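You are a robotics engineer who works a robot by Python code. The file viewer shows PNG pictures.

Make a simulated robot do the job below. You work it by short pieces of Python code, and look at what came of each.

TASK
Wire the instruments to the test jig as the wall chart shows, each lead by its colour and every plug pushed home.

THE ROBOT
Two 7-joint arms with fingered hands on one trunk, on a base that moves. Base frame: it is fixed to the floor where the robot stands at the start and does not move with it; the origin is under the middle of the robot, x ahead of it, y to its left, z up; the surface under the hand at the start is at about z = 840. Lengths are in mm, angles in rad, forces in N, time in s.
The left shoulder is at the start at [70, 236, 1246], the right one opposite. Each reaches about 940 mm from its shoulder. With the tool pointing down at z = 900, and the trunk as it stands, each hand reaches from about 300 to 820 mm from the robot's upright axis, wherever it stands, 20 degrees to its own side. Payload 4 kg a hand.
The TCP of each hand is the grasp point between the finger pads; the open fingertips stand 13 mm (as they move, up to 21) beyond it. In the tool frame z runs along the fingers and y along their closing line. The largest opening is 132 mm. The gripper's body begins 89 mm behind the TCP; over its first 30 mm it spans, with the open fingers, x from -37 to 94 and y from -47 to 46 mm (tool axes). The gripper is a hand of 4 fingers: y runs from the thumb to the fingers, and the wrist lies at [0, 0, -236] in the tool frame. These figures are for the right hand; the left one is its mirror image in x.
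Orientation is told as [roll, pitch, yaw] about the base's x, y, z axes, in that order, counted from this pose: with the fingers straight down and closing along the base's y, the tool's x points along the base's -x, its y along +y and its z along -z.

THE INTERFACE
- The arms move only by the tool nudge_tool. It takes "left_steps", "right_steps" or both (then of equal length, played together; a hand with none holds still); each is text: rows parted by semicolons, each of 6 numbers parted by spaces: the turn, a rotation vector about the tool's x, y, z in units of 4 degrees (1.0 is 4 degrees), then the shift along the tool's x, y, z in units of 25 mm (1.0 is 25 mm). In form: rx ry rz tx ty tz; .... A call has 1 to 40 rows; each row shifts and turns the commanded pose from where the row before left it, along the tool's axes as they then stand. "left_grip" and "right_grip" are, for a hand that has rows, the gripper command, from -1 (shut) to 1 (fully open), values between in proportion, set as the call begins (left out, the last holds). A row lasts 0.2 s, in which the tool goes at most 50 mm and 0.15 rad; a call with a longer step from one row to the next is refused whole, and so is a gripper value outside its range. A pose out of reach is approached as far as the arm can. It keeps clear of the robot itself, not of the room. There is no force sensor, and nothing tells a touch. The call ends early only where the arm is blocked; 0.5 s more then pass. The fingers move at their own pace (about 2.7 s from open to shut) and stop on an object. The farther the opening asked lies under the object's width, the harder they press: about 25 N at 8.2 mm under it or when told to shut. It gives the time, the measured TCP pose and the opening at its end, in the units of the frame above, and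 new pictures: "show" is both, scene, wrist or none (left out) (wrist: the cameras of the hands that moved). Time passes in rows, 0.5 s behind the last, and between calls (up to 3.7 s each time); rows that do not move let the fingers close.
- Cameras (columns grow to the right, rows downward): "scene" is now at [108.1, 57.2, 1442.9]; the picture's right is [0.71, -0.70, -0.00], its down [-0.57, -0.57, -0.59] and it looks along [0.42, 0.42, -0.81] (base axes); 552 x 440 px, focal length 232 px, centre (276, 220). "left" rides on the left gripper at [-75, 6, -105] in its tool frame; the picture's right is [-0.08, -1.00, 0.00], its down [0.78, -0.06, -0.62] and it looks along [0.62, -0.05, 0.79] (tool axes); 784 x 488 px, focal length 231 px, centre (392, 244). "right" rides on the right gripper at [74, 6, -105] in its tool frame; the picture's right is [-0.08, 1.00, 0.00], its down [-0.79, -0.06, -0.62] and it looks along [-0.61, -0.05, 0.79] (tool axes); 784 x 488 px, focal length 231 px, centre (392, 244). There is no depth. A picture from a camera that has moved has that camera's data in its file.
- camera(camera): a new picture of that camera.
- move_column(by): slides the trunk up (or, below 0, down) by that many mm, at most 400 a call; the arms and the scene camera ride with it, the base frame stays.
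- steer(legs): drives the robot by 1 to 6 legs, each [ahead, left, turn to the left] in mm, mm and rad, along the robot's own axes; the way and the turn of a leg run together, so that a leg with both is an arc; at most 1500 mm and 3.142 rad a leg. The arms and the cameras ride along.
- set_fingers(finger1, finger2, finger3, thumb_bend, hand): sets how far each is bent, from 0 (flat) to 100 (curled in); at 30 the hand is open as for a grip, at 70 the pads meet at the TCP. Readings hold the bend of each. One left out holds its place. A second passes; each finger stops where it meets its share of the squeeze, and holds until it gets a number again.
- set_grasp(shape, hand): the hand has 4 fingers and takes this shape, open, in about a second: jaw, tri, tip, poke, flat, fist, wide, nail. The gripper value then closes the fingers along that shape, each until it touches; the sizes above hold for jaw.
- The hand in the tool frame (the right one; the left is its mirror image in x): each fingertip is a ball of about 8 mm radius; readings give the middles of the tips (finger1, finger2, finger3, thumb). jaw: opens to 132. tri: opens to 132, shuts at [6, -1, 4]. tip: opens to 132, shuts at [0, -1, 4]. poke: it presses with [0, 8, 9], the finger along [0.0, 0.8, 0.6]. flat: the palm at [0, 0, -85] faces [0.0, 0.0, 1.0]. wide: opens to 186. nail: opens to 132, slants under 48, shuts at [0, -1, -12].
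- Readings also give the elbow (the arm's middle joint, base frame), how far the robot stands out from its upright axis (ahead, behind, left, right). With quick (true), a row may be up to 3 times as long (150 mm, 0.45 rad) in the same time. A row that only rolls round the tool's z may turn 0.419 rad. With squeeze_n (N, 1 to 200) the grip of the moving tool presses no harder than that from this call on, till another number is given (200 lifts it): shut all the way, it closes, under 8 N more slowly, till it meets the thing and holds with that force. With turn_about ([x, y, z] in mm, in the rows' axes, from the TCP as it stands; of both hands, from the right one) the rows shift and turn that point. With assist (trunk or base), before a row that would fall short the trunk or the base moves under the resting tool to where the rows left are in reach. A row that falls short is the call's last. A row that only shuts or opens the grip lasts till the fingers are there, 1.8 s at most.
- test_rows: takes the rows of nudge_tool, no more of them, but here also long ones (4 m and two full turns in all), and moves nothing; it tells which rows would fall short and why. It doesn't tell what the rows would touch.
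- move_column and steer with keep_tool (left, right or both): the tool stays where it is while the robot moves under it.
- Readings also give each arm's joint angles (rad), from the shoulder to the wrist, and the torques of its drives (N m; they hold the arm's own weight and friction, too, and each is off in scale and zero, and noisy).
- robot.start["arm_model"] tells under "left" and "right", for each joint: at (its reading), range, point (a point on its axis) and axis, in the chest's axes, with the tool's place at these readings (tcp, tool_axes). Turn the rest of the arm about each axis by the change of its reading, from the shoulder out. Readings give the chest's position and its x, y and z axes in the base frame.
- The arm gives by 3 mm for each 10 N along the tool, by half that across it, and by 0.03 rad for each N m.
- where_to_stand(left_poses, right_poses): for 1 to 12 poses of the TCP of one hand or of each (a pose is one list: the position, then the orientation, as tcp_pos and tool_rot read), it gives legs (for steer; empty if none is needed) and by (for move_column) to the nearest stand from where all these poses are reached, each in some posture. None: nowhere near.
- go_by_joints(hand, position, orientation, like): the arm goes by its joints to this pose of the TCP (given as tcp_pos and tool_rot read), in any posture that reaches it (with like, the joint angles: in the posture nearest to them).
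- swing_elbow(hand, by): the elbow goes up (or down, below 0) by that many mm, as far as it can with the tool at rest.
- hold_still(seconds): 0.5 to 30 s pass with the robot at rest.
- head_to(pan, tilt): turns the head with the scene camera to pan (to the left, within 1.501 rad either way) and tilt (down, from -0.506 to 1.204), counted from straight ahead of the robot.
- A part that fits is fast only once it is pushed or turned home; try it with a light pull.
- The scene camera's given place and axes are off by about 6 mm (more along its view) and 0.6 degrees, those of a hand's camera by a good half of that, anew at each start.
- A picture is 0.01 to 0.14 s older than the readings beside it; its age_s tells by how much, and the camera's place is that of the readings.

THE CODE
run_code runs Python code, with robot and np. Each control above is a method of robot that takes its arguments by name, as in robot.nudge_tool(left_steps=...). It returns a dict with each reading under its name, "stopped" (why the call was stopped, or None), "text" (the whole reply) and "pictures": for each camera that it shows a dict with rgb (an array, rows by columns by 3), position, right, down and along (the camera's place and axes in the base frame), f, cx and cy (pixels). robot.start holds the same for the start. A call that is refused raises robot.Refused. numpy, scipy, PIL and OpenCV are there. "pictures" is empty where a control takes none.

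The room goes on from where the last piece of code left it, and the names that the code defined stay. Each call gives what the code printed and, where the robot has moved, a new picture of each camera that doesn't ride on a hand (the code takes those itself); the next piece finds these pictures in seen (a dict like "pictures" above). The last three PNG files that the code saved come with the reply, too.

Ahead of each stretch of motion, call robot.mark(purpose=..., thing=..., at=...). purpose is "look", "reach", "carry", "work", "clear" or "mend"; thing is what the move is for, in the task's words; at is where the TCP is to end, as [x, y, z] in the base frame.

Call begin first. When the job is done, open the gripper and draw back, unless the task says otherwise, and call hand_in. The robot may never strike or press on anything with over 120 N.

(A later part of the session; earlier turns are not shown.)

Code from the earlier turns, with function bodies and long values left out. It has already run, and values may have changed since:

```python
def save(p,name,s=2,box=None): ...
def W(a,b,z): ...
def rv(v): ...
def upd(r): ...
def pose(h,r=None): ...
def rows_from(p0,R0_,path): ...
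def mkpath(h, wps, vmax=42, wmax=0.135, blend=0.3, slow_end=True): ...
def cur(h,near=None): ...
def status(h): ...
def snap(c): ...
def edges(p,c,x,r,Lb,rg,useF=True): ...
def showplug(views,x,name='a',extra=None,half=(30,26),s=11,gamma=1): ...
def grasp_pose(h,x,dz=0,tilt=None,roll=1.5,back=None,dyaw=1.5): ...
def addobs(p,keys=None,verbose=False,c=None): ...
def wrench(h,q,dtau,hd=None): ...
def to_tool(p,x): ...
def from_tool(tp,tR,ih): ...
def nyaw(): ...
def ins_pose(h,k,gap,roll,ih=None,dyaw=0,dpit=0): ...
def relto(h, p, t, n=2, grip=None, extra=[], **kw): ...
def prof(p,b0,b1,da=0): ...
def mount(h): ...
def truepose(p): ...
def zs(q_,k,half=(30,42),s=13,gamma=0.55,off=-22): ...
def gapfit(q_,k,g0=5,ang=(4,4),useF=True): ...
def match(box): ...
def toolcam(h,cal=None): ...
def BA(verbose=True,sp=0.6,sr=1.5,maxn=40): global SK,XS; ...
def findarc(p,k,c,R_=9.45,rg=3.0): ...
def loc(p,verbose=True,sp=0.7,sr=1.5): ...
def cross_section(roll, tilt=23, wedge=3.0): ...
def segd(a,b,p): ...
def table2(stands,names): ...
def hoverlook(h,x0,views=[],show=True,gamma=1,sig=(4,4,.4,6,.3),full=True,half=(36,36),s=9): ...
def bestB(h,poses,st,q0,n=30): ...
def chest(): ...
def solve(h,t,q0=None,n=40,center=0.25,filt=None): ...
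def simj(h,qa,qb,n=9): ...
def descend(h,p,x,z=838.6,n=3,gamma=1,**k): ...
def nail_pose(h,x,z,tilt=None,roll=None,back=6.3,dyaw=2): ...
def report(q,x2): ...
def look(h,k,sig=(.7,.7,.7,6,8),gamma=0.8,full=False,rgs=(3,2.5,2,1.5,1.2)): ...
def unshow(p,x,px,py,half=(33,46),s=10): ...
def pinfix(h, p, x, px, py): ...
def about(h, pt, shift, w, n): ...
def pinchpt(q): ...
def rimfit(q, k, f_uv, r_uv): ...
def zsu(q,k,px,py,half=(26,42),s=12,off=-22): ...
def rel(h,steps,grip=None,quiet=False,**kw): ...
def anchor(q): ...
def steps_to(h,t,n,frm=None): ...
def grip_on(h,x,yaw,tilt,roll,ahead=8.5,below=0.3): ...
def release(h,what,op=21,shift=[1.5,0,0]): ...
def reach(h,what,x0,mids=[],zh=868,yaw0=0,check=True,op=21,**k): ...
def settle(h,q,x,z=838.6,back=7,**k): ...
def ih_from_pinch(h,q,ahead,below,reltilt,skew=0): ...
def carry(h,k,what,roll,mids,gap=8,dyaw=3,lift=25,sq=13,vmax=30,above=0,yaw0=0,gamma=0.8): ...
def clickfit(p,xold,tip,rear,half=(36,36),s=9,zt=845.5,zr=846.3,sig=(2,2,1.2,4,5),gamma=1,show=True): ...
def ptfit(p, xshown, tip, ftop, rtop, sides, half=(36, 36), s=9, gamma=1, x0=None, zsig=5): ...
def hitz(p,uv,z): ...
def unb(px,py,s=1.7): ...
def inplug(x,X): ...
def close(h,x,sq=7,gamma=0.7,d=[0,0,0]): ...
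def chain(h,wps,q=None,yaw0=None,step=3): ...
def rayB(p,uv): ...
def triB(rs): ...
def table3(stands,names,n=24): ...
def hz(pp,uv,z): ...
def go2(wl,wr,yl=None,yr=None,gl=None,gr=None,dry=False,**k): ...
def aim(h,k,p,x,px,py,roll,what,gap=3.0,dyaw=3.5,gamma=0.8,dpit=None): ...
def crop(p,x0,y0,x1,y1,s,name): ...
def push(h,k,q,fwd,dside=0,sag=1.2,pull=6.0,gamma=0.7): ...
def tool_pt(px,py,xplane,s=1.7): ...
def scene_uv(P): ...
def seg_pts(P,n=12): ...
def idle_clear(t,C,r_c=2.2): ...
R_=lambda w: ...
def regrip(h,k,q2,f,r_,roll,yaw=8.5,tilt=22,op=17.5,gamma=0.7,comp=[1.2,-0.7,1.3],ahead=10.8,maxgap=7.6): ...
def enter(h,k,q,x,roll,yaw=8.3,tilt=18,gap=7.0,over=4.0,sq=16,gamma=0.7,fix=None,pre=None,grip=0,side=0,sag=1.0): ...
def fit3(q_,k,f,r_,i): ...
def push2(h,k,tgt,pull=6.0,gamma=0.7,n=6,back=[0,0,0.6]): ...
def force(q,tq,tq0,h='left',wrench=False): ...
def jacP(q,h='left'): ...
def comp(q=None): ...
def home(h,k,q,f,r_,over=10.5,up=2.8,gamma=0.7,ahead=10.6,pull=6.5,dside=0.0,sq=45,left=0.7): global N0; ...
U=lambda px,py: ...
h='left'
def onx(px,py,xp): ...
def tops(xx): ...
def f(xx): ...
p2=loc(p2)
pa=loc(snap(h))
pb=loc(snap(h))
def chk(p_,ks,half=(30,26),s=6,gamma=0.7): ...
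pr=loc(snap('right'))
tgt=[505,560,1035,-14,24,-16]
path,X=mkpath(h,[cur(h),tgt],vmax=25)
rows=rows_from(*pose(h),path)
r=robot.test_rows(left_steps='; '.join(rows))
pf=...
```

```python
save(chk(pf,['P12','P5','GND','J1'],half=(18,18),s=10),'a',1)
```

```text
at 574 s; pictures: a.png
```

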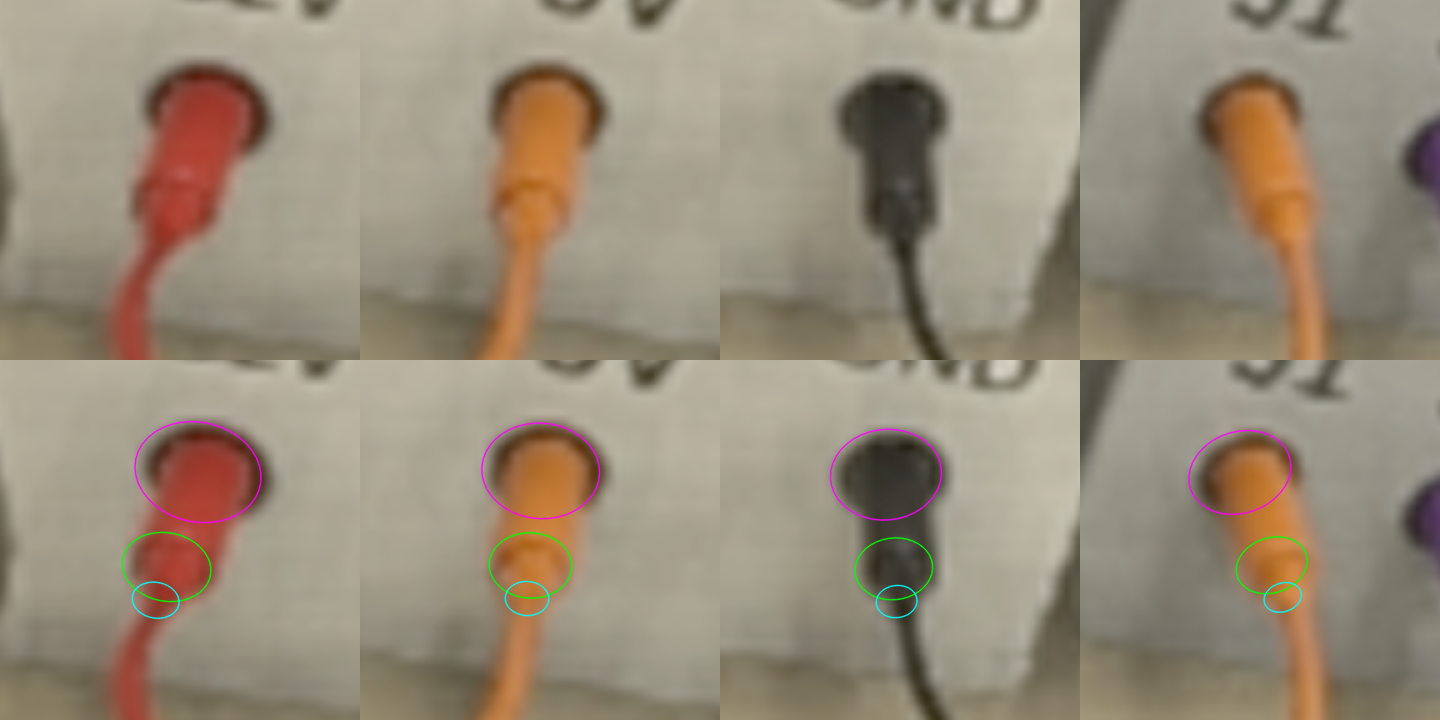

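Request:
hand_in()

```text
Handed in.
```

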